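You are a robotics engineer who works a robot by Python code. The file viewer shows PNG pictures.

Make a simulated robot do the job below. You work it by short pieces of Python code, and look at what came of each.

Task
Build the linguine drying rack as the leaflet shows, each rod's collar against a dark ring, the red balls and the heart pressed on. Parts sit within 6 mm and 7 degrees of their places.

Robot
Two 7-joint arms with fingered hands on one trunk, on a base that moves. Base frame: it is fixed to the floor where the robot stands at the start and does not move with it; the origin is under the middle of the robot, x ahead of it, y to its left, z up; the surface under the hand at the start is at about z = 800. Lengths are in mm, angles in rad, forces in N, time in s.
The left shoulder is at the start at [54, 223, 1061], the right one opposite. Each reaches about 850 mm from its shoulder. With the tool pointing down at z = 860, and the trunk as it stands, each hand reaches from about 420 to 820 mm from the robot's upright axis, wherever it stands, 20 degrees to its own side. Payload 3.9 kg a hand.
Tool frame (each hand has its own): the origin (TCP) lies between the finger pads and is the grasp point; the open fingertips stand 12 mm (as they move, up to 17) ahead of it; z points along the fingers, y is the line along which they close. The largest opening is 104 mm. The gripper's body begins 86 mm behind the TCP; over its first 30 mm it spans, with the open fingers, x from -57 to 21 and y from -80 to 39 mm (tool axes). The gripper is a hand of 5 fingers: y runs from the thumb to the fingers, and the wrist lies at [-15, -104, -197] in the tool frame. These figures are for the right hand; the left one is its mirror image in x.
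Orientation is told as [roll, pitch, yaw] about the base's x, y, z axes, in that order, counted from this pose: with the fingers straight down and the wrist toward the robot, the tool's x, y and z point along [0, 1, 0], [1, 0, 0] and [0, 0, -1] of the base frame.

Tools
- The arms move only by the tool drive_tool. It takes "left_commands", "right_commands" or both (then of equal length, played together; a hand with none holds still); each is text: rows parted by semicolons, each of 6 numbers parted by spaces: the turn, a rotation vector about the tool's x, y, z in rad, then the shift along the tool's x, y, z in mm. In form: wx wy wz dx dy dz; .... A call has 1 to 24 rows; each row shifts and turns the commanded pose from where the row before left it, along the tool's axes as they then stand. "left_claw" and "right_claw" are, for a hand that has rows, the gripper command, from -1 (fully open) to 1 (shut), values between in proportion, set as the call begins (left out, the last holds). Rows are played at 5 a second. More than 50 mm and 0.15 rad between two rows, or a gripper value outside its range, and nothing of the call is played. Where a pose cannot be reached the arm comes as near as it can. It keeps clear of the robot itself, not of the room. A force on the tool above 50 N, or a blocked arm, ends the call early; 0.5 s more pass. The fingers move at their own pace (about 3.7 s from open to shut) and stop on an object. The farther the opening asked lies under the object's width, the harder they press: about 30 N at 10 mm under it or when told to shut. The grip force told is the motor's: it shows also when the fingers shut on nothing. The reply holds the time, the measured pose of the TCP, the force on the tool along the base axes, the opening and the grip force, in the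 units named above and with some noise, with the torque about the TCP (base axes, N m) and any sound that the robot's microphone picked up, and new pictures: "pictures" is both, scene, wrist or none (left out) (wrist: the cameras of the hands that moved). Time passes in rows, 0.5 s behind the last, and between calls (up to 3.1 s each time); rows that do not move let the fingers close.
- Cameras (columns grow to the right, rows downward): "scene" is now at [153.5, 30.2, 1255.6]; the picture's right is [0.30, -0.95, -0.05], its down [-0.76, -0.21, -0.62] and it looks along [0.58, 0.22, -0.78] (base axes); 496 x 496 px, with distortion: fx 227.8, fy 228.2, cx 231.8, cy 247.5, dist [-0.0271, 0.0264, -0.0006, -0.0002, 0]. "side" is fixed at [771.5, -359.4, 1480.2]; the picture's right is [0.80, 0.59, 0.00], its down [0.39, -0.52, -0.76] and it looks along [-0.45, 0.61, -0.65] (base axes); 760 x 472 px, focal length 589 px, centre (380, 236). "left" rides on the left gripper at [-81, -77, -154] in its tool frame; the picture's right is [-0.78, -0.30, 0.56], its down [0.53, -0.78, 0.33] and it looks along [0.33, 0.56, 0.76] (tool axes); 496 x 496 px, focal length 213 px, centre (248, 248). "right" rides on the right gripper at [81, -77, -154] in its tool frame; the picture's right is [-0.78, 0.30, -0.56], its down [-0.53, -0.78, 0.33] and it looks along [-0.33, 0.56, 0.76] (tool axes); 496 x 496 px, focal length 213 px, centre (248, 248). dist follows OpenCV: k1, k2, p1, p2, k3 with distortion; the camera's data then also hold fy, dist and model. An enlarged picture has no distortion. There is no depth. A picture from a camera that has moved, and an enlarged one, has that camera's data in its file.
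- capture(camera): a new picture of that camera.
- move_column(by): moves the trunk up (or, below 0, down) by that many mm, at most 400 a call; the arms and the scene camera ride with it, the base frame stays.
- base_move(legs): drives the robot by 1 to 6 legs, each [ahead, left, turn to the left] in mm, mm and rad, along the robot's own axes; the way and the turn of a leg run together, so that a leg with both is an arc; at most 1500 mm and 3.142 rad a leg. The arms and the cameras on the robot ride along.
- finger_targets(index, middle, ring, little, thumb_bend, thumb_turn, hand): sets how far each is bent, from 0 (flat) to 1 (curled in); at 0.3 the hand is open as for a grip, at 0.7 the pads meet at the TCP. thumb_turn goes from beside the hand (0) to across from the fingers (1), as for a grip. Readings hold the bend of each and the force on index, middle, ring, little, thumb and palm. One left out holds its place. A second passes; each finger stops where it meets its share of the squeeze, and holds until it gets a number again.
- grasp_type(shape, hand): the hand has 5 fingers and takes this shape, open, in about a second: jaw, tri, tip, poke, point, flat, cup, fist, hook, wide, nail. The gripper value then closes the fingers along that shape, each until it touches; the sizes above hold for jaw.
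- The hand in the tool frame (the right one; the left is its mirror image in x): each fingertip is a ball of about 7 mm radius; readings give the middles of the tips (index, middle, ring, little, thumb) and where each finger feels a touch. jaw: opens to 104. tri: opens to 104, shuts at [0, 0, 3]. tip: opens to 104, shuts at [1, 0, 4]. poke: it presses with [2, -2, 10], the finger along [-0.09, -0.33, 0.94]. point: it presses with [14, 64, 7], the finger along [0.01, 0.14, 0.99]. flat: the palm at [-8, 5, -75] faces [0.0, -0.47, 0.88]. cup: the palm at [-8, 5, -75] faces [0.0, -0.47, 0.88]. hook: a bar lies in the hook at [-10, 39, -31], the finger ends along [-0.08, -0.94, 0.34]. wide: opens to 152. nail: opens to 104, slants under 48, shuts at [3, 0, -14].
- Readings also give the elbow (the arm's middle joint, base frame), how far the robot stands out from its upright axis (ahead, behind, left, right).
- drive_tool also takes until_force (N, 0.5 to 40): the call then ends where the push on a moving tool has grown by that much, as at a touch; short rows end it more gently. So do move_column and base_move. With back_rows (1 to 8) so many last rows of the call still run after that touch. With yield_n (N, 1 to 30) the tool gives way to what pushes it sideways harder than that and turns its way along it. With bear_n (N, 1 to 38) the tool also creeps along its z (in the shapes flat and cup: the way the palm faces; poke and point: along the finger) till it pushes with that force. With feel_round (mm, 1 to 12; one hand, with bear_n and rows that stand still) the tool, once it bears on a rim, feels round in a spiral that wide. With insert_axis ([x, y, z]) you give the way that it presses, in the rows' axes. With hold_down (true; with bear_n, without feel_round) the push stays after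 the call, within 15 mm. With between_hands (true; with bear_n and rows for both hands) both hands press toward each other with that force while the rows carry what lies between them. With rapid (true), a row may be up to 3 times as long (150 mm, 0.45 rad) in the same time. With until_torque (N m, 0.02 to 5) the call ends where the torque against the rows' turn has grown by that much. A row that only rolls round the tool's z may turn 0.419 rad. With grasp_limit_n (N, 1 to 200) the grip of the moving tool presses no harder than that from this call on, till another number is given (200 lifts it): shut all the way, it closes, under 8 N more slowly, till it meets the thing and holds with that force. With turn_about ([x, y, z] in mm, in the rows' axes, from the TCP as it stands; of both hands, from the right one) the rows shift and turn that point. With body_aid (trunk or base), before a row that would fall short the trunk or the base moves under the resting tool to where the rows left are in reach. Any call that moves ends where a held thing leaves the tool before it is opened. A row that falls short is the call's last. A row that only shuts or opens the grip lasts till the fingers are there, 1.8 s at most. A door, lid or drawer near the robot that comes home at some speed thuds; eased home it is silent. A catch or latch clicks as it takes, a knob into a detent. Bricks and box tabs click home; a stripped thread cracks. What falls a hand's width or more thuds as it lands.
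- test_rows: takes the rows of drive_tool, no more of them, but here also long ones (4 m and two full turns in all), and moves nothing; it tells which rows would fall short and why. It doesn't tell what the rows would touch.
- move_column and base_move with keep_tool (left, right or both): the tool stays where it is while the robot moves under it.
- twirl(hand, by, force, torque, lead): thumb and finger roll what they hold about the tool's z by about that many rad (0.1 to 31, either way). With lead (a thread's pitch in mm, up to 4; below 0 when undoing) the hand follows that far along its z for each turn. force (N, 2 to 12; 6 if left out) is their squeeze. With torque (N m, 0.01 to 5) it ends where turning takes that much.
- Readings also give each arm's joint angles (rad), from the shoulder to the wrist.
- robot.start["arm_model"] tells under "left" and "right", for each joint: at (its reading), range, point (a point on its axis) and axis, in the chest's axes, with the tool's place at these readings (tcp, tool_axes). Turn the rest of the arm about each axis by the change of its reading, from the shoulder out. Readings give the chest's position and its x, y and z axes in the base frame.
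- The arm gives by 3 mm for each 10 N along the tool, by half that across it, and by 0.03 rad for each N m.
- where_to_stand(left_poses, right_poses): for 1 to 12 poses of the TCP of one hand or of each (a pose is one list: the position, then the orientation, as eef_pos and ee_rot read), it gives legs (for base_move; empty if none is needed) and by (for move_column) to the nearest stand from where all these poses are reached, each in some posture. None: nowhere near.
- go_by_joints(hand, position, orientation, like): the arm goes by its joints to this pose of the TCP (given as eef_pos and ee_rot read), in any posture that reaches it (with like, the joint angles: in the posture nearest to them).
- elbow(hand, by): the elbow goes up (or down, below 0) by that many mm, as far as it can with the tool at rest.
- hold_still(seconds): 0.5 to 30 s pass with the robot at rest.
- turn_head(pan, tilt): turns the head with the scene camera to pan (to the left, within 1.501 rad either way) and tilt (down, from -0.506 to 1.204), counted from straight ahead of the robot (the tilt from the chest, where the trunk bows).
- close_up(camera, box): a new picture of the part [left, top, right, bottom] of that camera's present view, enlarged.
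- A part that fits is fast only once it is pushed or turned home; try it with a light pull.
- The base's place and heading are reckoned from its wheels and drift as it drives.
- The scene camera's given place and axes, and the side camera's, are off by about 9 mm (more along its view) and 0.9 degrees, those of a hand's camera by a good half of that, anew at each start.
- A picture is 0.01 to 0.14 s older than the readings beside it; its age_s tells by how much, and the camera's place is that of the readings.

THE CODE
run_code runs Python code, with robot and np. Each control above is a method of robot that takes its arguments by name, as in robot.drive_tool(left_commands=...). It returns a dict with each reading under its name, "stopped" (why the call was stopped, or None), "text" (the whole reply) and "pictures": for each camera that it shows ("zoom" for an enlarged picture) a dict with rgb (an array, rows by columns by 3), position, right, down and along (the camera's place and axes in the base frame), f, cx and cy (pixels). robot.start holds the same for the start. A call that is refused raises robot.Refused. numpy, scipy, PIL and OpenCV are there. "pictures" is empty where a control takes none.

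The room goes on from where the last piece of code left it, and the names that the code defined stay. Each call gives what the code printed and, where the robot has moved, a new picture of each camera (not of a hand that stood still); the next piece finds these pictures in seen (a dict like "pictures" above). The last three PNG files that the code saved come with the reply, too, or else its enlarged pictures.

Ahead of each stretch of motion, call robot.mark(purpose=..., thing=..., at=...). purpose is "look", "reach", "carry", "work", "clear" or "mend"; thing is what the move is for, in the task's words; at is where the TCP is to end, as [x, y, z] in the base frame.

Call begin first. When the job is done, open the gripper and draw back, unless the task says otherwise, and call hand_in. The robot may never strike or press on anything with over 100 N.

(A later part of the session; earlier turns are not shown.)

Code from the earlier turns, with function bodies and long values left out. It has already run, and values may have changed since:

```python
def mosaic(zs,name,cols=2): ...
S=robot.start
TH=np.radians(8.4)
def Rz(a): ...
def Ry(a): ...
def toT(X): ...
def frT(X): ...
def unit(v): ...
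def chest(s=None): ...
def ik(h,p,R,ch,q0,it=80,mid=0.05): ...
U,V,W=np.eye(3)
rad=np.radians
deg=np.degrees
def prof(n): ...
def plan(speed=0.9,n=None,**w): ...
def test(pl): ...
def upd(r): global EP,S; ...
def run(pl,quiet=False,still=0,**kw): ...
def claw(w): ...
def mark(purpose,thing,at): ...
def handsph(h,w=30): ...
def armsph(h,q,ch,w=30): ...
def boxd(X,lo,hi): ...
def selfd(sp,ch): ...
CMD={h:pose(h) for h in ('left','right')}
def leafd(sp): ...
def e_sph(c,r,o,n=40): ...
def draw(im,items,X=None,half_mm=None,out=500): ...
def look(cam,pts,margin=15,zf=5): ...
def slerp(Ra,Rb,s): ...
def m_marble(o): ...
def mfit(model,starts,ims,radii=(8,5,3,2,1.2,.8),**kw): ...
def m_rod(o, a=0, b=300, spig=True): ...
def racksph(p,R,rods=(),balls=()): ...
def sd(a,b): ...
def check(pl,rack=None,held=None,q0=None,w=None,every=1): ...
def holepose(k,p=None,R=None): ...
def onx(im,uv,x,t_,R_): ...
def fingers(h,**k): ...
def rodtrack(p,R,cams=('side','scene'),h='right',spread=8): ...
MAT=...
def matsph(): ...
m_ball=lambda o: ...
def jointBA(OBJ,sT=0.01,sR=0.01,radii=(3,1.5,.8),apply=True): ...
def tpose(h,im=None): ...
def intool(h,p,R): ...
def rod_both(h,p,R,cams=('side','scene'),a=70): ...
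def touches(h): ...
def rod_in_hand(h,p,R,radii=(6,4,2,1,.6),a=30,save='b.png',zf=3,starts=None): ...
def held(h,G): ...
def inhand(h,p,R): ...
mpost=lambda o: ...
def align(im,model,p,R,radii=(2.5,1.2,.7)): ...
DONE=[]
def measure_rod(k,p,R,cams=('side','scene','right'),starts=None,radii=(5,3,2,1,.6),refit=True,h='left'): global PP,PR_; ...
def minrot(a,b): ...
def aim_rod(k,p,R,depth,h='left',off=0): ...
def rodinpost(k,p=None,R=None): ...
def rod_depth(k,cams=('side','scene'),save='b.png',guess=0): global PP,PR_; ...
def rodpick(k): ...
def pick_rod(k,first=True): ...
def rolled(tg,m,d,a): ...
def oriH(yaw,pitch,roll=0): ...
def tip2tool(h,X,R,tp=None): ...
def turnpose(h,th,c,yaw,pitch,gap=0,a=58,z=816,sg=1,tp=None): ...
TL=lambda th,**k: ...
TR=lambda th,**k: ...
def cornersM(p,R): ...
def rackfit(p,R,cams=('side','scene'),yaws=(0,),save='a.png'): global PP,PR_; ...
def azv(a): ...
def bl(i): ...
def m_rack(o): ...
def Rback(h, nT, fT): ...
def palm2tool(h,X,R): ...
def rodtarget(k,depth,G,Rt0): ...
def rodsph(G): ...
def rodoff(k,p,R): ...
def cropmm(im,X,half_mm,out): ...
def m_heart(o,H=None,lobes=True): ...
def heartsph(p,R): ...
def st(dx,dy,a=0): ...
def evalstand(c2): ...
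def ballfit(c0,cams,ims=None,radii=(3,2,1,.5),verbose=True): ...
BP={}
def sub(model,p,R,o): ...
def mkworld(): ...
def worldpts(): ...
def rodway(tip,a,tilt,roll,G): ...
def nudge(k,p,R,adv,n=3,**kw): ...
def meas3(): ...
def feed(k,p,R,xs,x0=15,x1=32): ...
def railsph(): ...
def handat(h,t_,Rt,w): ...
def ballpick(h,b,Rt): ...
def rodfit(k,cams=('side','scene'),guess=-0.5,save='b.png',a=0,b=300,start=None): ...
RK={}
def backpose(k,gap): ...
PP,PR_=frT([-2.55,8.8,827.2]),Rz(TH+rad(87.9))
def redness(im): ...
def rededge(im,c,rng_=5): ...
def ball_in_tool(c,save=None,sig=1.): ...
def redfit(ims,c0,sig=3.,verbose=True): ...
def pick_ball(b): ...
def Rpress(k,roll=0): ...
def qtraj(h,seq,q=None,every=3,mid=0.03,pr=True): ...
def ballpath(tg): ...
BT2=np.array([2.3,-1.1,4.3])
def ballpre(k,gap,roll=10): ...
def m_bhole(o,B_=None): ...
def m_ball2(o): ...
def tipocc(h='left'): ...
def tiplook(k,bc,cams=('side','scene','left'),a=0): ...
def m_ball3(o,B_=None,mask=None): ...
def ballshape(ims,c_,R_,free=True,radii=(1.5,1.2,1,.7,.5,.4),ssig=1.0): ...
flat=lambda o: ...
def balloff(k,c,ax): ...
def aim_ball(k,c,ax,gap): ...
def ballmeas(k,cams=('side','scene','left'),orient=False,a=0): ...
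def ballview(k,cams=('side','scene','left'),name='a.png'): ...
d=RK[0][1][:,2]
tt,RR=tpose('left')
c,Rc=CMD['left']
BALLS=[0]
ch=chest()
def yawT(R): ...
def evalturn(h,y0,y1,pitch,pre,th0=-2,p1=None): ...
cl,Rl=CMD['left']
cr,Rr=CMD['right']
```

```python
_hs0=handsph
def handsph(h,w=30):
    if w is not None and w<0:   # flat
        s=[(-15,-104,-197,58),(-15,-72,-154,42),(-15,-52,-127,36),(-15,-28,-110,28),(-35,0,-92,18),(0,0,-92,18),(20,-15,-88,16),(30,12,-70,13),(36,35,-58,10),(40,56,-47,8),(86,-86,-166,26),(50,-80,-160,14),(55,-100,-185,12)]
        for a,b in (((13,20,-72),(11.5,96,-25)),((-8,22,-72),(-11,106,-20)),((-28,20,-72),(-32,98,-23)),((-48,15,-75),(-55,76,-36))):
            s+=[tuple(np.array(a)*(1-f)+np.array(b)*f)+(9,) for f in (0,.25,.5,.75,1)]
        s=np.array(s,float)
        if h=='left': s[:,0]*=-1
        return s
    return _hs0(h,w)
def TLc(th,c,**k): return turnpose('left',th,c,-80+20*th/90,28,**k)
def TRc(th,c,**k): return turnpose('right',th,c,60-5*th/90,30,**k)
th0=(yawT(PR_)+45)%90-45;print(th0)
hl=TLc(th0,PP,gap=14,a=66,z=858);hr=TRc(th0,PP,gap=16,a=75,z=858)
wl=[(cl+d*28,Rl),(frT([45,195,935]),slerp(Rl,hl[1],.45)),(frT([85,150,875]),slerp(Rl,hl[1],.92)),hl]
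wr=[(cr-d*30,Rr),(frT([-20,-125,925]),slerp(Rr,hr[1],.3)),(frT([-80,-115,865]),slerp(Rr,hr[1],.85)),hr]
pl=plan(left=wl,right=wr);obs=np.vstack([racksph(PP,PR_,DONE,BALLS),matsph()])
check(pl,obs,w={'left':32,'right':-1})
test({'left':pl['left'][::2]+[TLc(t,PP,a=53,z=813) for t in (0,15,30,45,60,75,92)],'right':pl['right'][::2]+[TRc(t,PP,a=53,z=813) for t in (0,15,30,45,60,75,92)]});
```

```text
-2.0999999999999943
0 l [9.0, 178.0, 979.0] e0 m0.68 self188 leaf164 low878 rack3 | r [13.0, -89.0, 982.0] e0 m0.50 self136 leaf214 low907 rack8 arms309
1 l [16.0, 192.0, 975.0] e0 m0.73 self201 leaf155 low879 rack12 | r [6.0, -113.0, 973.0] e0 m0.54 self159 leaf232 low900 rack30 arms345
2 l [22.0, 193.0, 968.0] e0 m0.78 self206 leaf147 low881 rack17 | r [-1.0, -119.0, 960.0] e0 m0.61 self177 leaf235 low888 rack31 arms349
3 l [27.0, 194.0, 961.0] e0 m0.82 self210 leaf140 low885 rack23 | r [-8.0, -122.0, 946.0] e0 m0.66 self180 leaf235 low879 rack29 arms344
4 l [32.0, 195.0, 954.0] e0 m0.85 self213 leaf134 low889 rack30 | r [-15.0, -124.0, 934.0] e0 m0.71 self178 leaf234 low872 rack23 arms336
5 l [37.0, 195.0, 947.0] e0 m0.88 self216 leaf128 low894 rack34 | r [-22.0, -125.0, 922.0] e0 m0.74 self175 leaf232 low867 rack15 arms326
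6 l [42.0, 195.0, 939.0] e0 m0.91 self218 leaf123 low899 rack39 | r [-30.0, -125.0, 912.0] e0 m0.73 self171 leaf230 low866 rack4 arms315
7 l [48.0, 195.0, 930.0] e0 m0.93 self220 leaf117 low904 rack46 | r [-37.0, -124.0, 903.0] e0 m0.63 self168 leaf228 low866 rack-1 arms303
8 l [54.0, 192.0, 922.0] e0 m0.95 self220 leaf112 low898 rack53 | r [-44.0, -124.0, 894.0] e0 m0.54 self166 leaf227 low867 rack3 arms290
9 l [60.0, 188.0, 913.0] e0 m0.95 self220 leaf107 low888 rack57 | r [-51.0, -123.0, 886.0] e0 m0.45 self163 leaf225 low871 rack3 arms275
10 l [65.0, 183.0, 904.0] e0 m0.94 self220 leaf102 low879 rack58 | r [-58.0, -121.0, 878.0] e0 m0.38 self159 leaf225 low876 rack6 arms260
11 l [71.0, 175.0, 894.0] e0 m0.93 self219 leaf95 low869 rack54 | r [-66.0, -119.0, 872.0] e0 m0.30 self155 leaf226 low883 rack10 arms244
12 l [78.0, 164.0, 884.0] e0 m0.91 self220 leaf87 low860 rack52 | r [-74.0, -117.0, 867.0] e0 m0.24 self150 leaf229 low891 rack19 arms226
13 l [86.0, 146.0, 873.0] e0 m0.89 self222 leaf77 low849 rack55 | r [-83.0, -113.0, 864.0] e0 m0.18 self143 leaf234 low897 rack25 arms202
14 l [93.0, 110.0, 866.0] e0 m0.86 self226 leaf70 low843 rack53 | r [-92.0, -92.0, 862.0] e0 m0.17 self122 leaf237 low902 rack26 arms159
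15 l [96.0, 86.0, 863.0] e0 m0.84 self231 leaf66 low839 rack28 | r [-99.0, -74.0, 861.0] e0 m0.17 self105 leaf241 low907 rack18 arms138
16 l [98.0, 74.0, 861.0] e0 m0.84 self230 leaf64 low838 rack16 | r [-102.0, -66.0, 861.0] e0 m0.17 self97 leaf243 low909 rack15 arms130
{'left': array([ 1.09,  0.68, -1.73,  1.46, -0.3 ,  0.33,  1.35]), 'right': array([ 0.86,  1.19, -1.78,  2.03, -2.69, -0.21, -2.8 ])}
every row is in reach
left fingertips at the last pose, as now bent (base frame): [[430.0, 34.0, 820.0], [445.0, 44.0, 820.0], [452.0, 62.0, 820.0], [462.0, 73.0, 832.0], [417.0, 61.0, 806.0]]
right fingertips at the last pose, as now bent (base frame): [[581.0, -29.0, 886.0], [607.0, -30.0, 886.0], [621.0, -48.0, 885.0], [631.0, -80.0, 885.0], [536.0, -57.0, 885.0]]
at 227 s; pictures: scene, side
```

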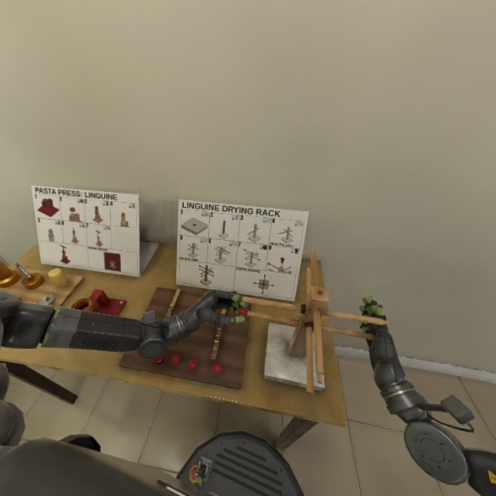

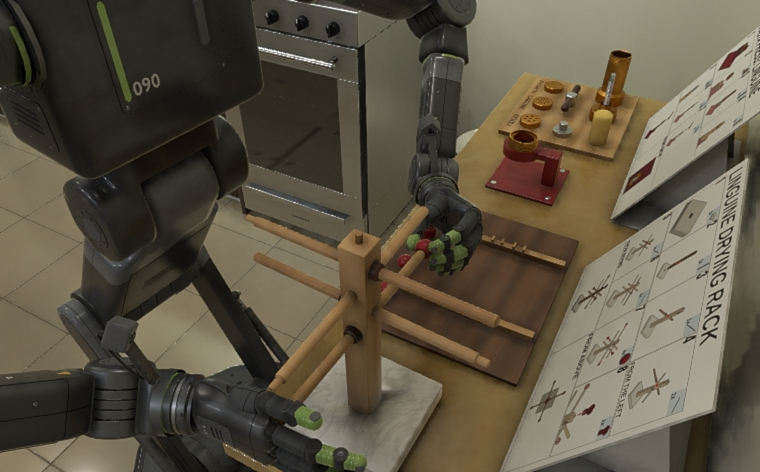

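```python
hr2=(frT([-102,-90,858]),hr[1])
wr=[(cr-d*32,Rr),(frT([-20,-140,915]),slerp(Rr,hr[1],.12)),(frT([-70,-135,862]),slerp(Rr,hr[1],.7)),hr2]
pl=plan(left=wl,right=wr)
def minclr(h,seq,obs,w,skip=0):
    q=np.array(S[h+'_joint angles']);ch=chest();o=[]
    for w_ in seq:
        q=ik(h,*w_,ch,q,12,.03)[0];sp=armsph(h,q,ch,w);Y=(sp[:,:3]-PP)@PR_
        o.append((sd(sp,obs),(boxd(Y,[-75,-75,-26],[75,75,0])-sp[:,3]).min()))
    o=np.array(o);print(h,'rack',o[:,0].round().astype(int).tolist(),'marble',int(o[:,1].min()));return o[skip:].min()
okc=minclr('right',pl['right'],obs,-1,1)>15 and minclr('left',pl['left'],obs,32,1)>10
r=test(pl)
if okc and r['text'].startswith('every'):
    mark('clear','red ball 1',wl[0][0]);run({'left':[(cl-d*.8,Rl)]},left_claw=claw(33),grasp_limit_n=30)
    if S['left_grip_width']>27:
        mark('reach','base',hl[0]);run(pl)
        upd(robot.grasp_type(shape='poke',hand='left'));upd(robot.grasp_type(shape='poke',hand='right'))
        touches('left');touches('right');rackfit(PP,PR_)
```

```text
right rack [7, 33, 43, 46, 39, 33, 29, 26, 27, 23, 20, 20, 24, 27, 32, 36, 31, 30] marble 90
left rack [2, 12, 16, 22, 29, 33, 37, 43, 50, 56, 58, 57, 53, 52, 57, 51, 28, 16] marble 21
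every row is in reach
left fingertips at the last pose, as now bent (base frame): [[581.0, 40.0, 864.0], [598.0, 43.0, 864.0], [611.0, 57.0, 865.0], [624.0, 65.0, 877.0], [578.0, 69.0, 850.0]]
right fingertips at the last pose, as now bent (base frame): [[423.0, -67.0, 927.0], [448.0, -65.0, 928.0], [464.0, -81.0, 927.0], [477.0, -112.0, 927.0], [380.0, -98.0, 926.0]]
t 228.7 stopped: None
  > left joints allow a turn about the tool's z of: [5.934, -1.222]
  left T [  6.91 158.62 980.  ] err [-1.1  -0.83  0.83] [ 0.02 -0.    0.42] F [-0.97  0.25  0.  ] M [-0.02  0.   -0.01]
    w 31.8 gf 0.1 ff [0.1, 0.0, 0.0, 0.1, 0.0, 0.0] q [ 0.74  1.06 -1.68  1.86  1.1   0.78  1.24] elb [-170.  582. 1124.]
t 233.2 stopped: None
  > left joints allow a turn about the tool's z of: [4.712, -3.491]
  > right joints allow a turn about the tool's z of: [0.175, -0.524]
  left T [ 98.    71.08 861.1 ] err [-0.06 -2.43  0.24] [ 0.16 -0.02  0.3 ] F [-0.04  0.41 -0.6 ] M [ 0.01 -0.03  0.02]
    w 31.9 gf 0.0 ff [0.0, 0.0, 0.1, 0.0, 0.0, 0.1] q [ 1.21  0.65 -1.91  1.48  0.09  0.29  1.05] elb [ -50.  471. 1156.]
  right T [-101.77  -91.99  857.4 ] err [ 0.23 -1.99 -0.6 ] [0.09 0.   0.27] F [ 0.03 -0.51  1.  ] M [-0.    0.05 -0.01]
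    w 96.1 gf 0.2 ff [0.1, 0.0, 0.1, 0.1, 0.0, 0.1] q [ 1.11  1.21 -2.08  1.98 -2.55 -0.35 -2.9 ] elb [-322. -429. 1189.]
[[-2.4, 0.9, 2.9], [9.5, -4.1, -47.5], [25.1, -8.2, -55.2], [38.5, -9.3, -60.8], [-5.8, -3.0, -40.9]] []
[[0.8, 6.9, 4.7], [-10.2, -3.9, -42.3], [-25.5, -6.8, -53.0], [-38.9, -10.0, -56.3], [10.5, 1.0, -39.0]] []
  scores [np.float64(0.45)]
  fit [('side', 133, 0.11), ('scene', 128, 0.37)] d [-0.08 -0.08  0.15] [-0.01  0.01 -0.03]
  fit [('side', 129, 0.08), ('scene', 129, 0.39)] d [0.02 0.09 0.07] [ 0.    0.03 -0.08]
rack [ -2.66   8.75 827.51] [-0.07  0.01 87.82]
at 236 s; pictures: scene, right, left, side, a.png
```

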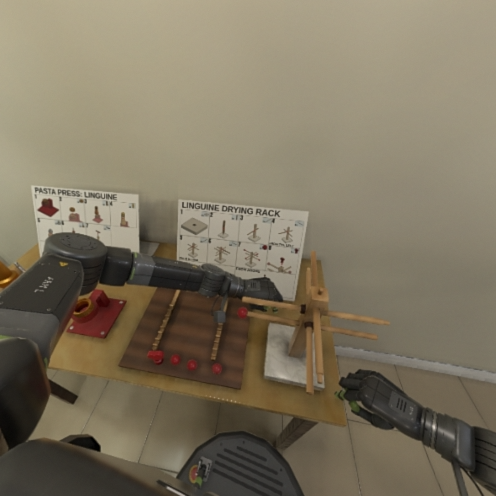

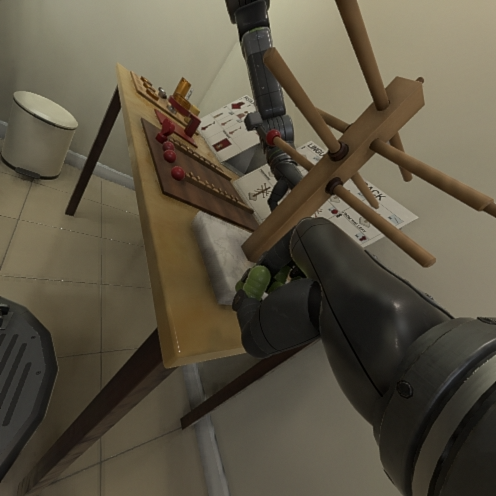

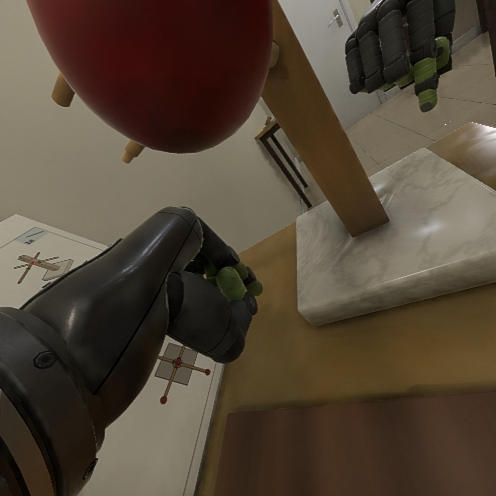

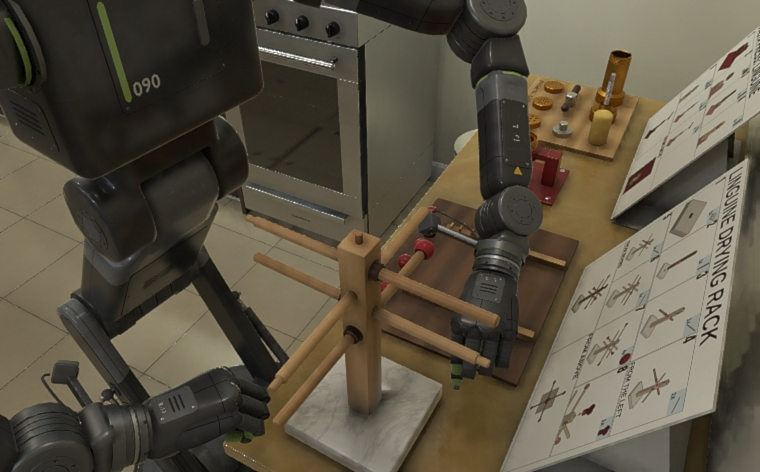

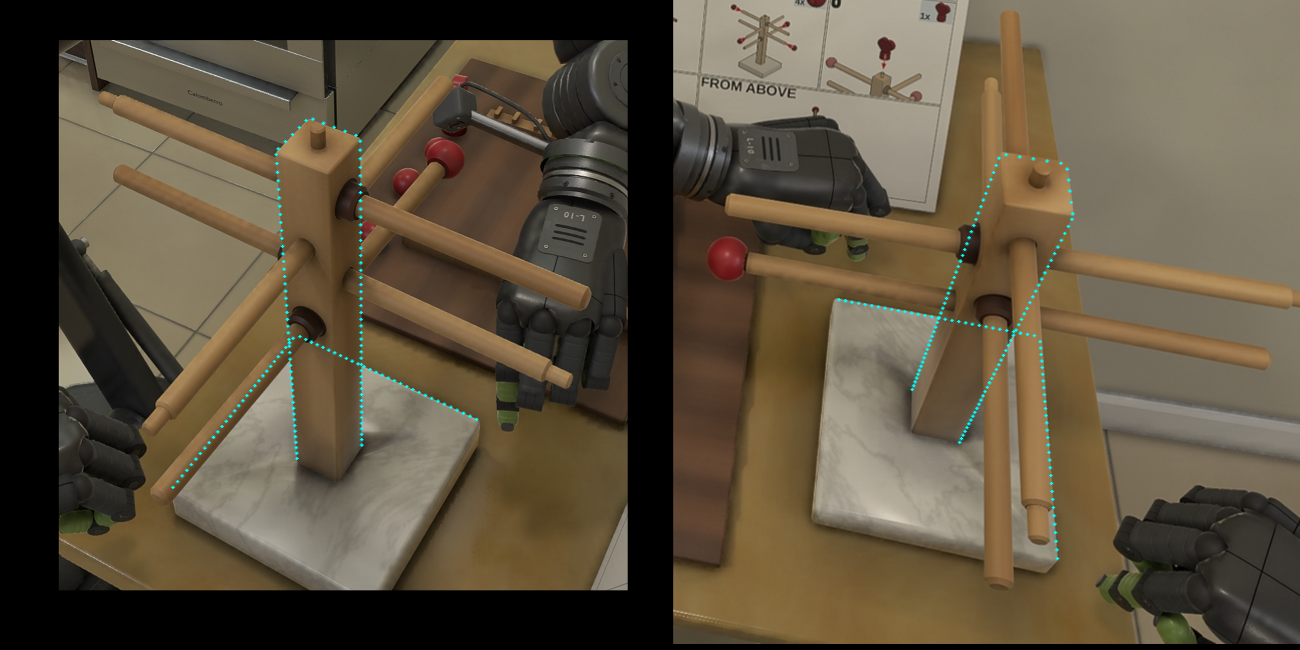

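```python
def turnrows(shift=0,end=93.5):
    th0=(yawT(PR_)+45)%90-45;c0=PP.copy()
    pl=plan(left=[TLc(th0,c0,gap=9,a=58,z=832),TLc(th0,c0,gap=5,a=53,z=813)],right=[TRc(th0,c0,gap=11,a=62,z=832),TRc(th0,c0,gap=5,a=53,z=813)],n=5)
    for f in prof(19)[0]:
        t=th0-1+(end-th0+1)*f;c=c0+Rz(TH)@V*shift*np.clip((t-45)/45,0,1)
        pl['left'].append(TLc(t,c,a=53,z=813));pl['right'].append(TRc(t,c,a=53,z=813))
    return pl
def rackfit2(yaw):
    global PP,PR_
    p=PP.copy();p[2]=827.2;R=Rz(TH+rad(yaw))
    ims=[look(c,np.vstack([cornersM(p,R),racksph(p,R,DONE)[:,:3]]),18,{'side':3.0,'scene':4}[c]) for c in ('side','scene')]
    mm=lambda o:m_rack(o)+m_marble(o);ims[1]['position']=ims[1]['position']-Rz(TH)@[.7,0,.6]
    PP,PR_=mfit(mm,[(p,Rz(rad(a))@R) for a in (-4,-1,2)],ims,sig=(15,15,.01,1e-4,1e-4,.2));print('rack',toT(PP),yawT(PR_))
    mosaic([draw(im,[(mm,PP,PR_)],PP+[0,0,140],200,650) for im in ims],'a.png',2)
pl=turnrows(-5);r=test(pl)
if r['text'].startswith('every'):
    mark('work','base',pl['left'][-1][0]);run(pl,grasp_limit_n=200);touches('left');touches('right');rackfit2(180)
```

```text
every row is in reach
left fingertips at the last pose, as now bent (base frame): [[424.0, 39.0, 814.0], [415.0, 68.0, 856.0], [423.0, 83.0, 862.0], [430.0, 95.0, 866.0], [406.0, 55.0, 851.0]]
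right fingertips at the last pose, as now bent (base frame): [[566.0, -93.0, 815.0], [561.0, -128.0, 850.0], [571.0, -142.0, 858.0], [581.0, -150.0, 860.0], [546.0, -114.0, 850.0]]
t 241.1 stopped: None
  > left joints allow a turn about the tool's z of: [4.887, -1.047]
  > right joints allow a turn about the tool's z of: [0.349, -1.047]
  left T [-58.29  86.07 817.7 ] err [0.99 0.77 1.84] [0.26 0.09 0.43] F [0.52 5.58 0.6 ] M [-0.03  0.    0.  ]
    w 0.0 gf 0.0 ff [5.2, 0.0, 0.0, 0.0, 0.0, 0.0] q [ 0.2   0.76 -1.13  2.01 -0.19 -0.34  0.76] elb [-241.  530. 1017.]
  right T [ 57.95 -80.3  816.  ] err [ 1.71 -2.34  0.21] [ 0.11 -0.08  0.28] F [-0.92 -2.8  -0.2 ] M [0.   0.01 0.04]
    w 0.1 gf 0.2 ff [3.1, 0.0, 0.1, 0.1, 0.0, 0.0] q [ 1.1   0.82 -1.96  1.47 -2.55 -0.4  -2.64] elb [-216. -374. 1145.]
[[-1.8, -1.6, 2.8], [9.5, -4.1, -47.5], [25.1, -8.2, -55.2], [38.5, -9.3, -60.8], [-5.8, -3.0, -40.9]] ['left_touch: [[-5.5, 7.3, 2.9], -, -, -, -]']
[[1.6, 2.5, 4.6], [-9.2, -4.5, -46.5], [-24.7, -6.9, -55.7], [-37.7, -8.6, -60.6], [6.4, -2.6, -41.5]] ['right_touch: [[4.8, 8.2, 8.0], -, -, -, -]']
  scores [np.float64(0.6), np.float64(0.6), np.float64(0.6)]
  fit [('side', 141, 0.08), ('scene', 111, 0.22)] d [-0. -0.  0.] [-0.    0.   -0.01]
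rack [ -3.97   4.18 827.2 ] -177.44289418833077
at 241 s; pictures: scene, right, left, side, a.png
```

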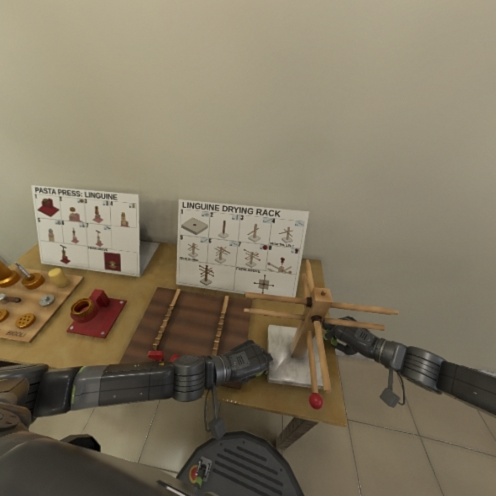

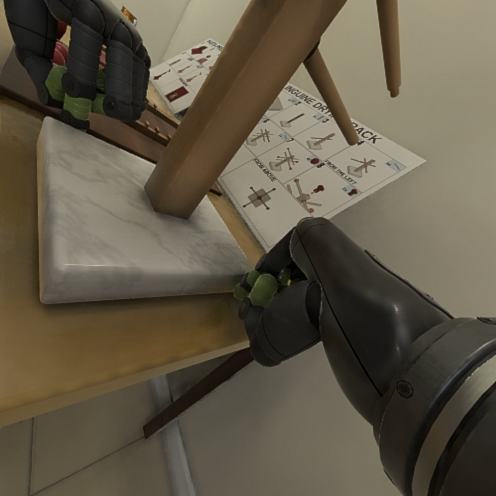

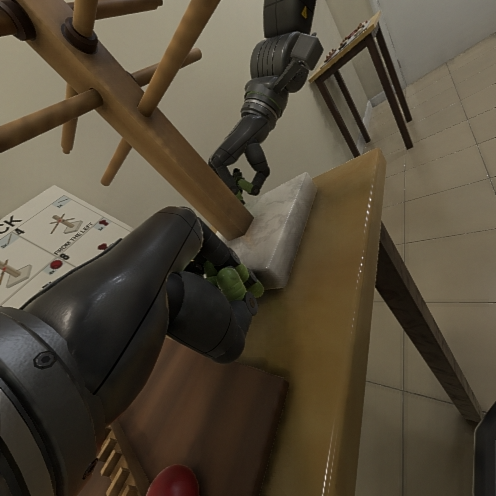

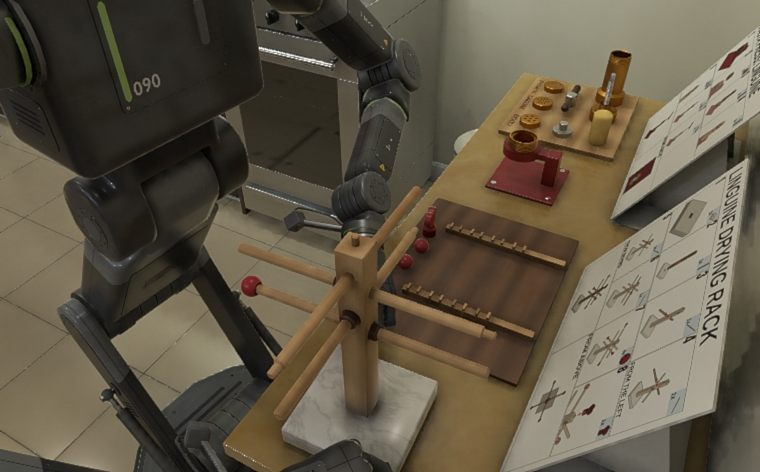

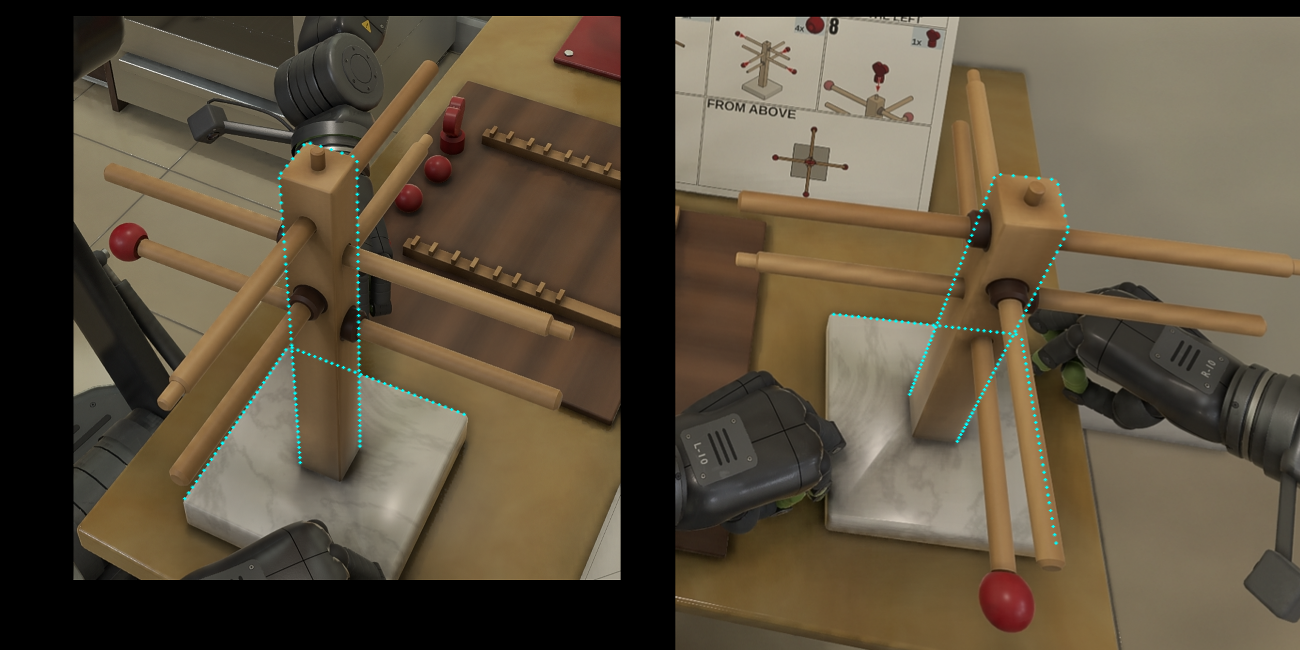

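```python
POKE=list(S['left_bend']);print(POKE,S['right_bend'])
RK[1]=rodfit(1)
FD=unit([-.09,-.33,.94]);FP=np.array([2,-2,10.])
def pokeback(k,gap,rho=40):
    p,R=RK[k];d=R[:,2];Rt=Rback('right',d@Rz(TH),U*np.cos(rad(rho))+W*np.sin(rad(rho)));Rt=minrot(Rt@FD,d)@Rt
    return p-d*(297.6+gap)-Rt@FP,Rt
def afterturn(k,b,head,rho=40):
    cl,Rl=CMD['left'];cr,Rr=CMD['right'];t_,Rt=ballpick('left',b,oriH(head,0));pb=pokeback(k,12,rho)
    wl=[(cl+Rz(TH)@[0,12,14],Rl),(frT([-62,140,865]),slerp(Rl,Rt,.2)),(frT([-68,min(185+(toT(t_)[1]-210)*.4,235),882]),slerp(Rl,Rt,.6))]
    wr=[(cr+Rz(TH)@[0,-14,10],Rr),(frT([45,-150,870]),slerp(Rr,pb[1],.2)),(frT([20,-185,toT(pb[0])[2]-40]),slerp(Rr,pb[1],.75)),pb]
    return wl,wr,(t_+[0,0,26],Rt)
obs=np.vstack([racksph(PP,PR_,DONE,BALLS),matsph()])
for rho in (20,40,60):
    wl,wr,hov=afterturn(1,'b4',-92,rho);pr_=plan(right=wr);print(rho,len(pr_['right']),qtraj('right',pr_['right'],pr=False));minclr('right',pr_['right'],obs,0)
minclr('left',plan(left=wl)['left'],obs,0);minclr('left',plan(left=wl+[hov])['left'],obs,104);qtraj('left',plan(left=wl+[hov])['left'])
```

```text
[0.71, 0.93, 0.95, 0.96, 1.0, 1.0] [0.7, 0.93, 0.95, 0.96, 1.0, 1.0]
  scores [np.float64(0.6), np.float64(0.6), np.float64(0.6)]
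  fit [('side', 161, 0.16), ('scene', 155, 0.16)] d [ 0.03  0.   -0.01] [-0.    0.01 -0.  ]
rod tip depth 164.8 side -4.12 up -0.38 | at mouth side 0.45 up -0.39 | angle side -1.59 up 0.00
20 15 (array([ 0.83,  1.13, -1.76,  1.63, -2.11, -1.14, -1.66]), np.float64(0.13835662903710166), np.float64(0.29556921700952676), np.float64(0.0001657050832994689))
right rack [61, 71, 70, 63, 60, 62, 64, 63, 58, 48, 38, 27, 16, 8, 5] marble 7
40 15 (array([ 0.79,  0.96, -1.72,  1.36, -2.2 , -1.47, -1.76]), np.float64(0.16857912234217054), np.float64(0.28853136591915796), np.float64(0.00021745547184004536))
right rack [61, 71, 70, 63, 59, 61, 60, 59, 56, 47, 36, 25, 15, 8, 4] marble 6
60 14 (array([ 0.77,  0.77, -1.66,  1.05, -2.29, -1.78, -1.83]), np.float64(0.20675805992362306), np.float64(0.2285462024941607), np.float64(0.00029028833373944166))
right rack [61, 73, 68, 61, 59, 59, 56, 56, 49, 38, 26, 15, 8, 4] marble 6
left rack [50, 56, 47, 43, 41, 40] marble 2
left rack [25, 22, 8, 18, 32, 34, 22, 11, 6] marble 17
    0 [ 0.21  0.82 -1.13  2.06 -0.16 -0.33  0.76] e0 elb [-239.  541. 1027.] wr [-141.  263.  954.]
    3 [ 0.86  1.13 -1.65  2.23  0.45 -0.31  0.44] e0 elb [-169.  591. 1152.] wr [-103.  319. 1036.]
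    6 [ 1.34  1.08 -2.07  2.18  1.19 -0.37 -0.25] e0 elb [-126.  577. 1208.] wr [ -68.  321. 1057.]
    8 [ 1.25  1.05 -1.98  2.13  1.3  -0.48 -0.42] e0 elb [-123.  571. 1192.] wr [ -59.  314. 1045.]
at 241 s; pictures: b.png
```

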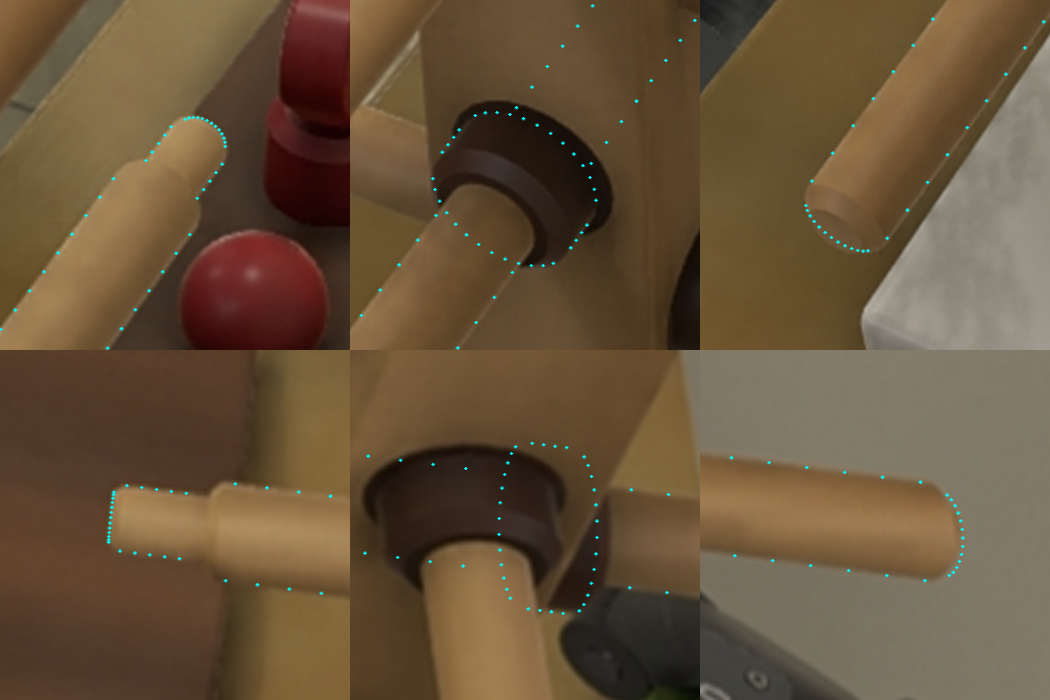

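```python
wl,wr,hov=afterturn(1,'b4',-92,30)
r=test({'left':wl+[hov],'right':wr})
if r['text'].startswith('every'):
    mark('clear','base',wl[-1][0]);run(plan(left=wl,right=wr[:2]),quiet=True)
    mark('reach','red ball 2',hov[0]-[0,0,26]);upd(robot.grasp_type(shape='jaw',hand='left'))
    run(plan(left=[(hov[0]+[0,0,18],hov[1]),hov],right=wr[2:]),left_claw=claw(33),grasp_limit_n=30);touches('left');touches('right')
    ball_in_tool(BP['b4'],'b.png')
def tailview(k,name='a.png'):
    p,R=RK[k];X=p-R[:,2]*297.6;tt,RR=tpose('right');f=tt+RR@np.array(S['right_fingertips'][0])
    ims=[look(c,X,35,{'side':6,'scene':6}.get(c,3.5)) for c in ('side','scene','right')]
    e=f-X;d=R[:,2];s=unit(np.cross(d,W));print('finger centre: behind %.1f side %.1f up %.1f'%(-e@d,e@s,e[2]))
    mosaic([draw(im,[(lambda o:m_rod(o,200,300),p,R),(lambda o:[e_sph(np.zeros(3),7,o,24)],f,np.eye(3))],X-d*8,32,450) for im in ims],name,3);return e-d*(e@d),-e@d
tailview(1)
```

```text
every row is in reach
left fingertips at the last pose, as now bent (base frame): [[385.0, 163.0, 846.0], [396.0, 168.0, 896.0], [411.0, 172.0, 904.0], [424.0, 176.0, 910.0], [381.0, 165.0, 890.0]]
right fingertips at the last pose, as now bent (base frame): [[520.0, -194.0, 1006.0], [516.0, -241.0, 982.0], [520.0, -245.0, 965.0], [524.0, -248.0, 951.0], [510.0, -238.0, 997.0]]
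t 246.7 stopped: None
  > left joints allow a turn about the tool's z of: [0.0, -1.92]
  > right joints allow a turn about the tool's z of: [1.745, -1.222]
  left T [-79.02 207.19 850.  ] err [-1.42 -2.57  1.9 ] [0.01 0.4  0.64] F [0.21 0.07 0.4 ] M [0.02 0.02 0.05]
    w 32.0 gf 0.1 ff [0.0, 0.0, 0.1, 0.0, 0.1, 0.0] q [ 1.37  1.01 -2.13  2.14  1.25 -0.41 -0.32] elb [-106.  565. 1208.]
  right T [  -2.21 -168.05 1003.7 ] err [-1.32 -1.61  0.13] [ 0.31 -0.12  0.03] F [-0.23 -0.88  0.2 ] M [ 0.    0.   -0.01]
    w 0.1 gf 0.0 ff [0.1, 0.1, 0.0, 0.0, 0.0, 0.0] q [ 0.96  1.02 -1.98  1.49 -2.05 -1.4  -1.76] elb [-282. -403. 1144.]
[[-6.2, 23.7, 4.4], [10.8, 24.5, 3.2], [27.6, 24.0, 0.8], [41.7, 26.5, -12.2], [-0.4, -25.3, 3.7]] []
[[2.6, 0.9, 3.7], [-9.2, -4.5, -46.5], [-24.7, -6.9, -55.7], [-37.7, -8.6, -60.6], [6.4, -2.6, -41.5]] []
  red [('left', 46, -0.03)] d [-2.08  0.32 -0.89]
  in tool [ 2.85 -2.6  32.43] by pose [ 4.93 -2.33 31.53]
finger centre: behind 19.8 side 0.2 up -1.8
at 247 s; pictures: scene, right, left, side, b.png, a.png
```

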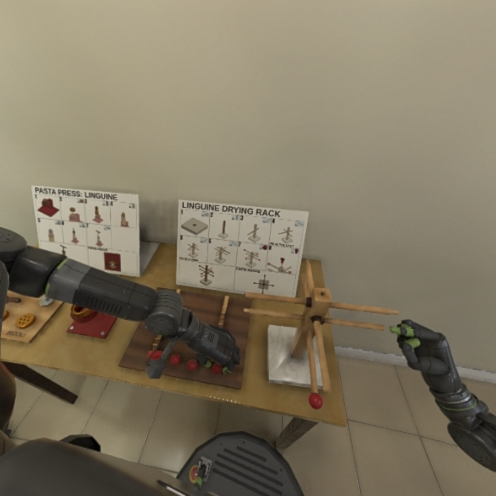

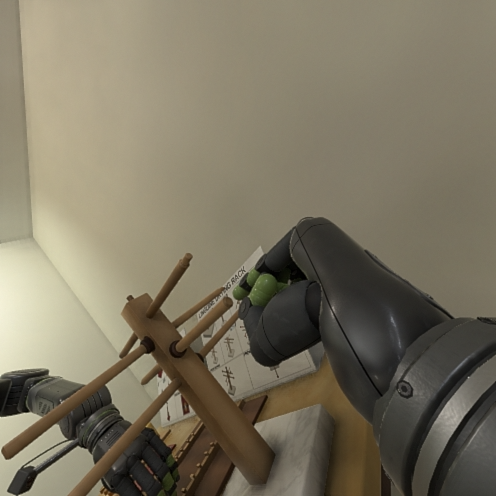

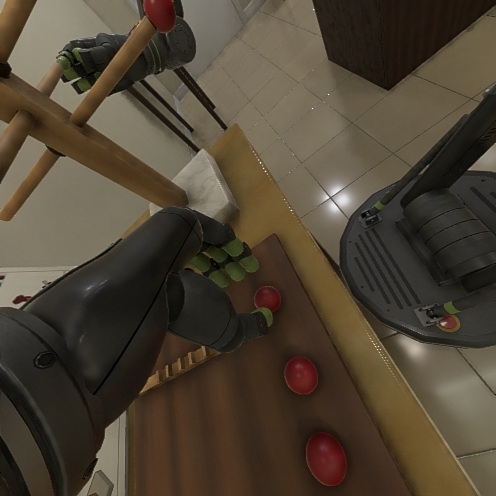

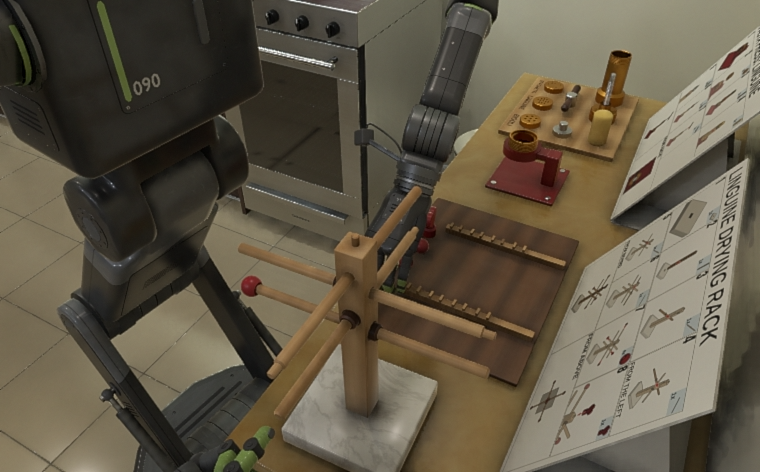

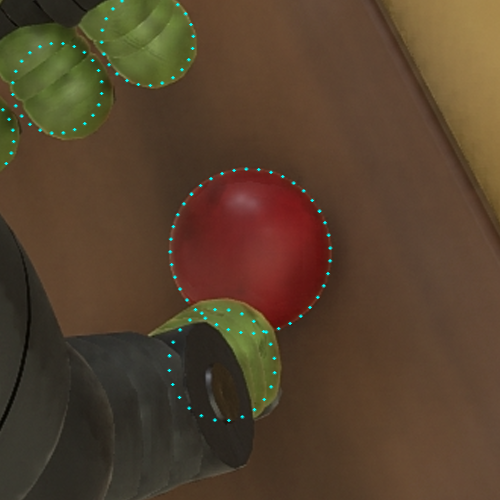

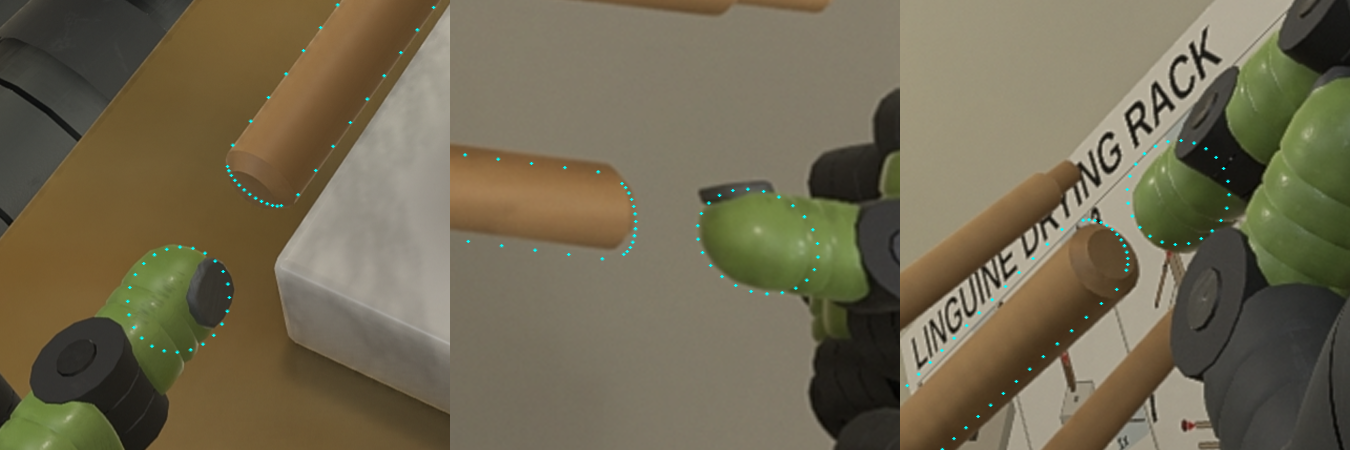

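```python
ok=pick_ball('b4')
if ok:
    MAT.pop('b4',None);obs=np.vstack([racksph(PP,PR_,DONE,BALLS),matsph()])
    BF=10.0
    def ballpath(tg):
        c,Rc=CMD['left'];a=toT(c);b=toT(tg[0])
        return [(c+[0,0,30],Rc),(frT([-55,max(a[1]-20,235),900]),slerp(Rc,tg[1],.3)),(frT([-15,245,b[2]-20]),slerp(Rc,tg[1],.85)),(tg[0]+Rz(TH)@[0,30,0],tg[1]),tg]
    pl=plan(left=ballpath(ballpre(1,13)),speed=.8);print(qtraj('left',pl['left'])[1:]);minclr('left',pl['left'],obs,15);test(pl)
```

```text
red [('left', 47, -0.04)] d [-2.09  0.31 -0.94]
  in tool [ 2.83 -2.59 32.48] by pose [ 4.93 -2.33 31.53]
  red [('left', 35, -0.08)] d [-1.64  0.49 -0.92]
  in tool [1.8  0.03 4.33] by pose [3.44 0.47 3.4 ]
[0.8, -0.6, -0.3] [0.0, 0.0, 0.0, 0.0, 0.0, 0.1]
t 249.9 stopped: None
  > left joints allow a turn about the tool's z of: [0.0, 0.0]
  left T [-77.29 209.97 820.7 ] err [-0.8  -1.76  1.17] [0.01 0.4  0.64] F [0.67 0.41 0.5 ] M [-0.   -0.02  0.01]
    w 18.4 gf 5.5 ff [2.1, 2.6, 0.0, 0.1, 4.5, 0.0] q [ 1.31  0.97 -2.14  2.06  1.23 -0.35 -0.34] elb [-102.  556. 1194.]
[[-6.5, 17.0, 4.3], [10.9, 17.4, 4.6], [26.7, 11.0, 1.0], [43.0, 12.7, -12.6], [-0.1, -16.2, 2.3]] ['left_touch: [[-4.3, 12.5, 2.8], [9.4, 12.6, 4.5], -, -, [2.8, -10.7, 1.9]]']
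  red [('left', 20, -0.12)] d [-2.32 -1.19 -0.47]
  in tool [ 1.49 -0.63  3.52] by pose [ 3.78 -1.89  3.03]
    0 [ 1.29  1.02 -2.07  2.09  1.3  -0.42 -0.42] e0 elb [-115.  565. 1196.] wr [ -58.  316. 1033.]
    3 [ 1.15  1.2  -1.81  2.08  1.87 -0.47 -0.84] e0 elb [-163.  600. 1197.] wr [ -40.  362. 1055.]
    6 [ 0.81  1.27 -1.46  1.97  2.39 -0.54 -1.18] e0 elb [-200.  615. 1179.] wr [ -29.  411. 1034.]
    9 [ 0.44  1.29 -1.07  1.9   2.72 -0.63 -1.27] e0 elb [-229.  622. 1163.] wr [ -31.  444. 1019.]
    12 [-0.04  1.19 -0.54  1.88  2.79 -0.68 -1.14] e0 elb [-273.  619. 1125.] wr [ -45.  461. 1001.]
    15 [-0.33  0.91 -0.11  1.9   2.58 -0.72 -0.76] e0 elb [-337.  585. 1059.] wr [-69. 463. 986.]
    18 [-0.41  0.63  0.05  1.99  2.36 -0.65 -0.41] e0 elb [-387.  528. 1007.] wr [-100.  436.  978.]
    21 [-0.37  0.47 -0.03  2.06  2.11 -0.53 -0.21] e0 elb [-393.  483.  978.] wr [-110.  376.  976.]
(np.float64(0.2292016691922809), np.float64(0.05179246515577818), np.float64(0.0005235819559809475))
left rack [14, 34, 42, 47, 50, 54, 60, 68, 73, 72, 73, 76, 76, 74, 72, 71, 71, 69, 63, 44, 22, 11] marble 96
every row is in reach
left fingertips at the last pose, as now bent (base frame): [[479.0, 143.0, 1019.0], [482.0, 144.0, 1002.0], [478.0, 146.0, 985.0], [480.0, 160.0, 970.0], [446.0, 139.0, 1007.0]]
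at 250 s; pictures: scene, left, side, b.png, a.png
```

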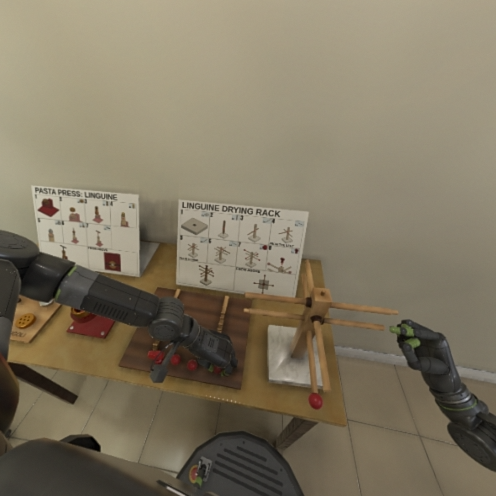

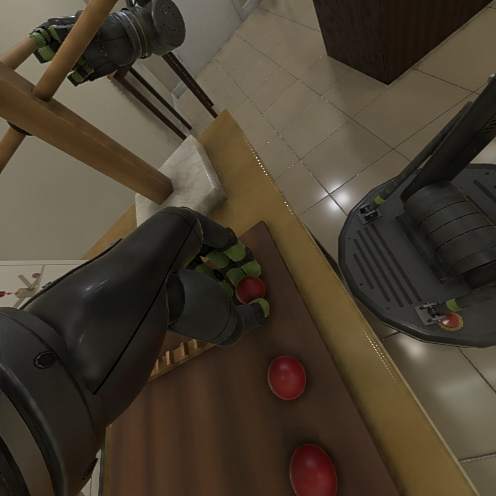

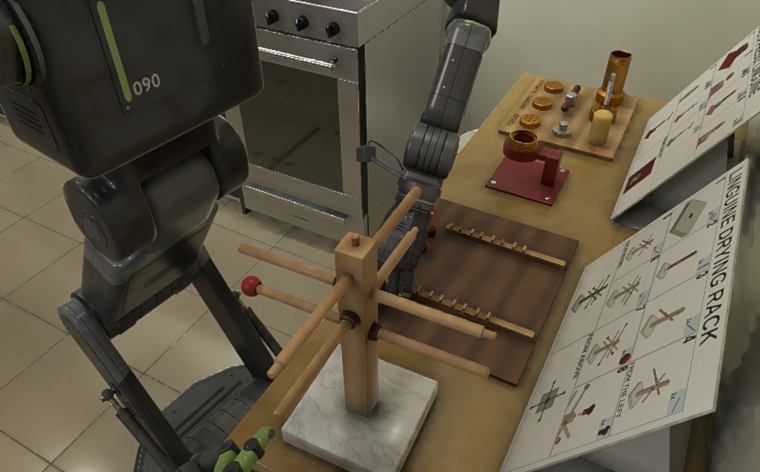

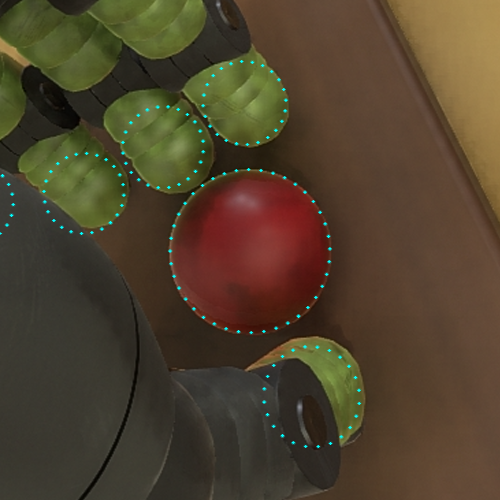

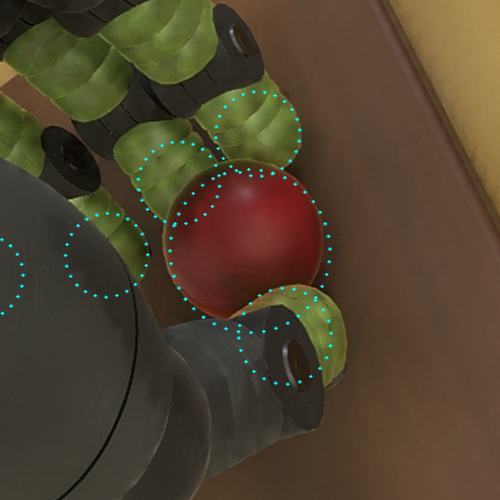

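```python
def ball_held(save=None):
    ft=np.array(S['left_fingertips']);g=np.array([2.2,(ft[0,1]+ft[1,1])/4+ft[4,1]/2+.8,3.8]);tt,RR=tpose('left');return ball_in_tool(tt+RR@g,save)
BT2=ball_held('a.png')
def qtravel(h,seq):
    ch=chest();q=np.array(S[h+'_joint angles']);tr=0;mm_=9;em=0
    for w_ in seq:
        q1,e,mm,P=ik(h,*w_,ch,q,10,.02);tr+=np.linalg.norm(q1-q);q=q1;mm_=min(mm_,mm);em=max(em,e)
    return tr,mm_,em,q
c,Rc=CMD['left'];res=[]
for roll in (10,25,40,55):
    tg=ballpre(1,13,roll)
    for v1 in (205,235):
        for hd,pt,ln in ((None,0,0),(-92,25,0),(-75,25,0),(-60,25,0),(-60,35,0),(-50,20,20)):
            w_=ballpath(tg);R1=w_[1][1] if hd is None else oriH(hd,pt)@Ry(rad(-ln))
            w_[1]=(frT([-55,v1,890]),R1);w_[2]=(w_[2][0],slerp(R1,tg[1],.8));w_[0]=(c+[0,0,18],Rc)
            pl=plan(left=w_,speed=.8);tr,mm_,em,q=qtravel('left',pl['left']);res.append((tr,mm_,em,roll,v1,hd,pt,ln,len(pl['left']),q.round(2),pl))
for r_ in sorted(res,key=lambda a:a[0]+a[2])[:12]: print('%.2f m%.2f e%.0f'%r_[:3],*r_[3:10])
```

```text
red [('left', 14, -1.28)] d [-0.17 -0.18 -0.14]
  in tool [2.03 1.48 3.95] by pose [2.2 1.3 3.8]
3.39 m0.34 e0 25 205 -50 20 20 21 [ 0.78  1.14 -1.77  1.96  1.17  0.96  0.9 ]
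3.40 m0.35 e0 10 205 -50 20 20 22 [ 0.8   1.2  -1.77  2.06  1.32  0.79  0.98]
3.41 m0.13 e0 25 235 -50 20 20 21 [ 0.93  1.12 -1.96  1.96  1.23  1.02  0.87]
3.51 m0.33 e0 40 205 -50 20 20 21 [ 0.78  1.08 -1.77  1.85  1.03  1.1   0.81]
3.53 m0.34 e0 55 205 -50 20 20 20 [ 0.77  1.02 -1.74  1.73  0.89  1.23  0.71]
3.52 m0.12 e0 55 235 -50 20 20 20 [ 0.91  1.   -1.93  1.73  0.97  1.29  0.66]
3.54 m0.14 e0 40 235 -50 20 20 21 [ 0.9   1.06 -1.93  1.85  1.09  1.16  0.77]
3.99 m0.33 e0 10 235 -60 35 0 24 [ 0.4   1.19 -1.3   2.06  1.19  0.65  1.06]
4.23 m0.32 e0 25 235 -60 35 0 23 [ 0.21  1.1  -1.06  1.96  0.88  0.72  1.09]
4.36 m0.31 e0 40 235 -60 35 0 21 [ 0.12  1.   -0.91  1.85  0.6   0.84  1.11]
4.43 m0.31 e0 25 205 -60 35 0 23 [ 0.01  1.03 -0.8   1.96  0.69  0.63  1.23]
4.44 m0.30 e0 40 205 -60 35 0 21 [ 0.01  0.94 -0.75  1.85  0.47  0.79  1.21]
at 250 s; pictures: a.png
```

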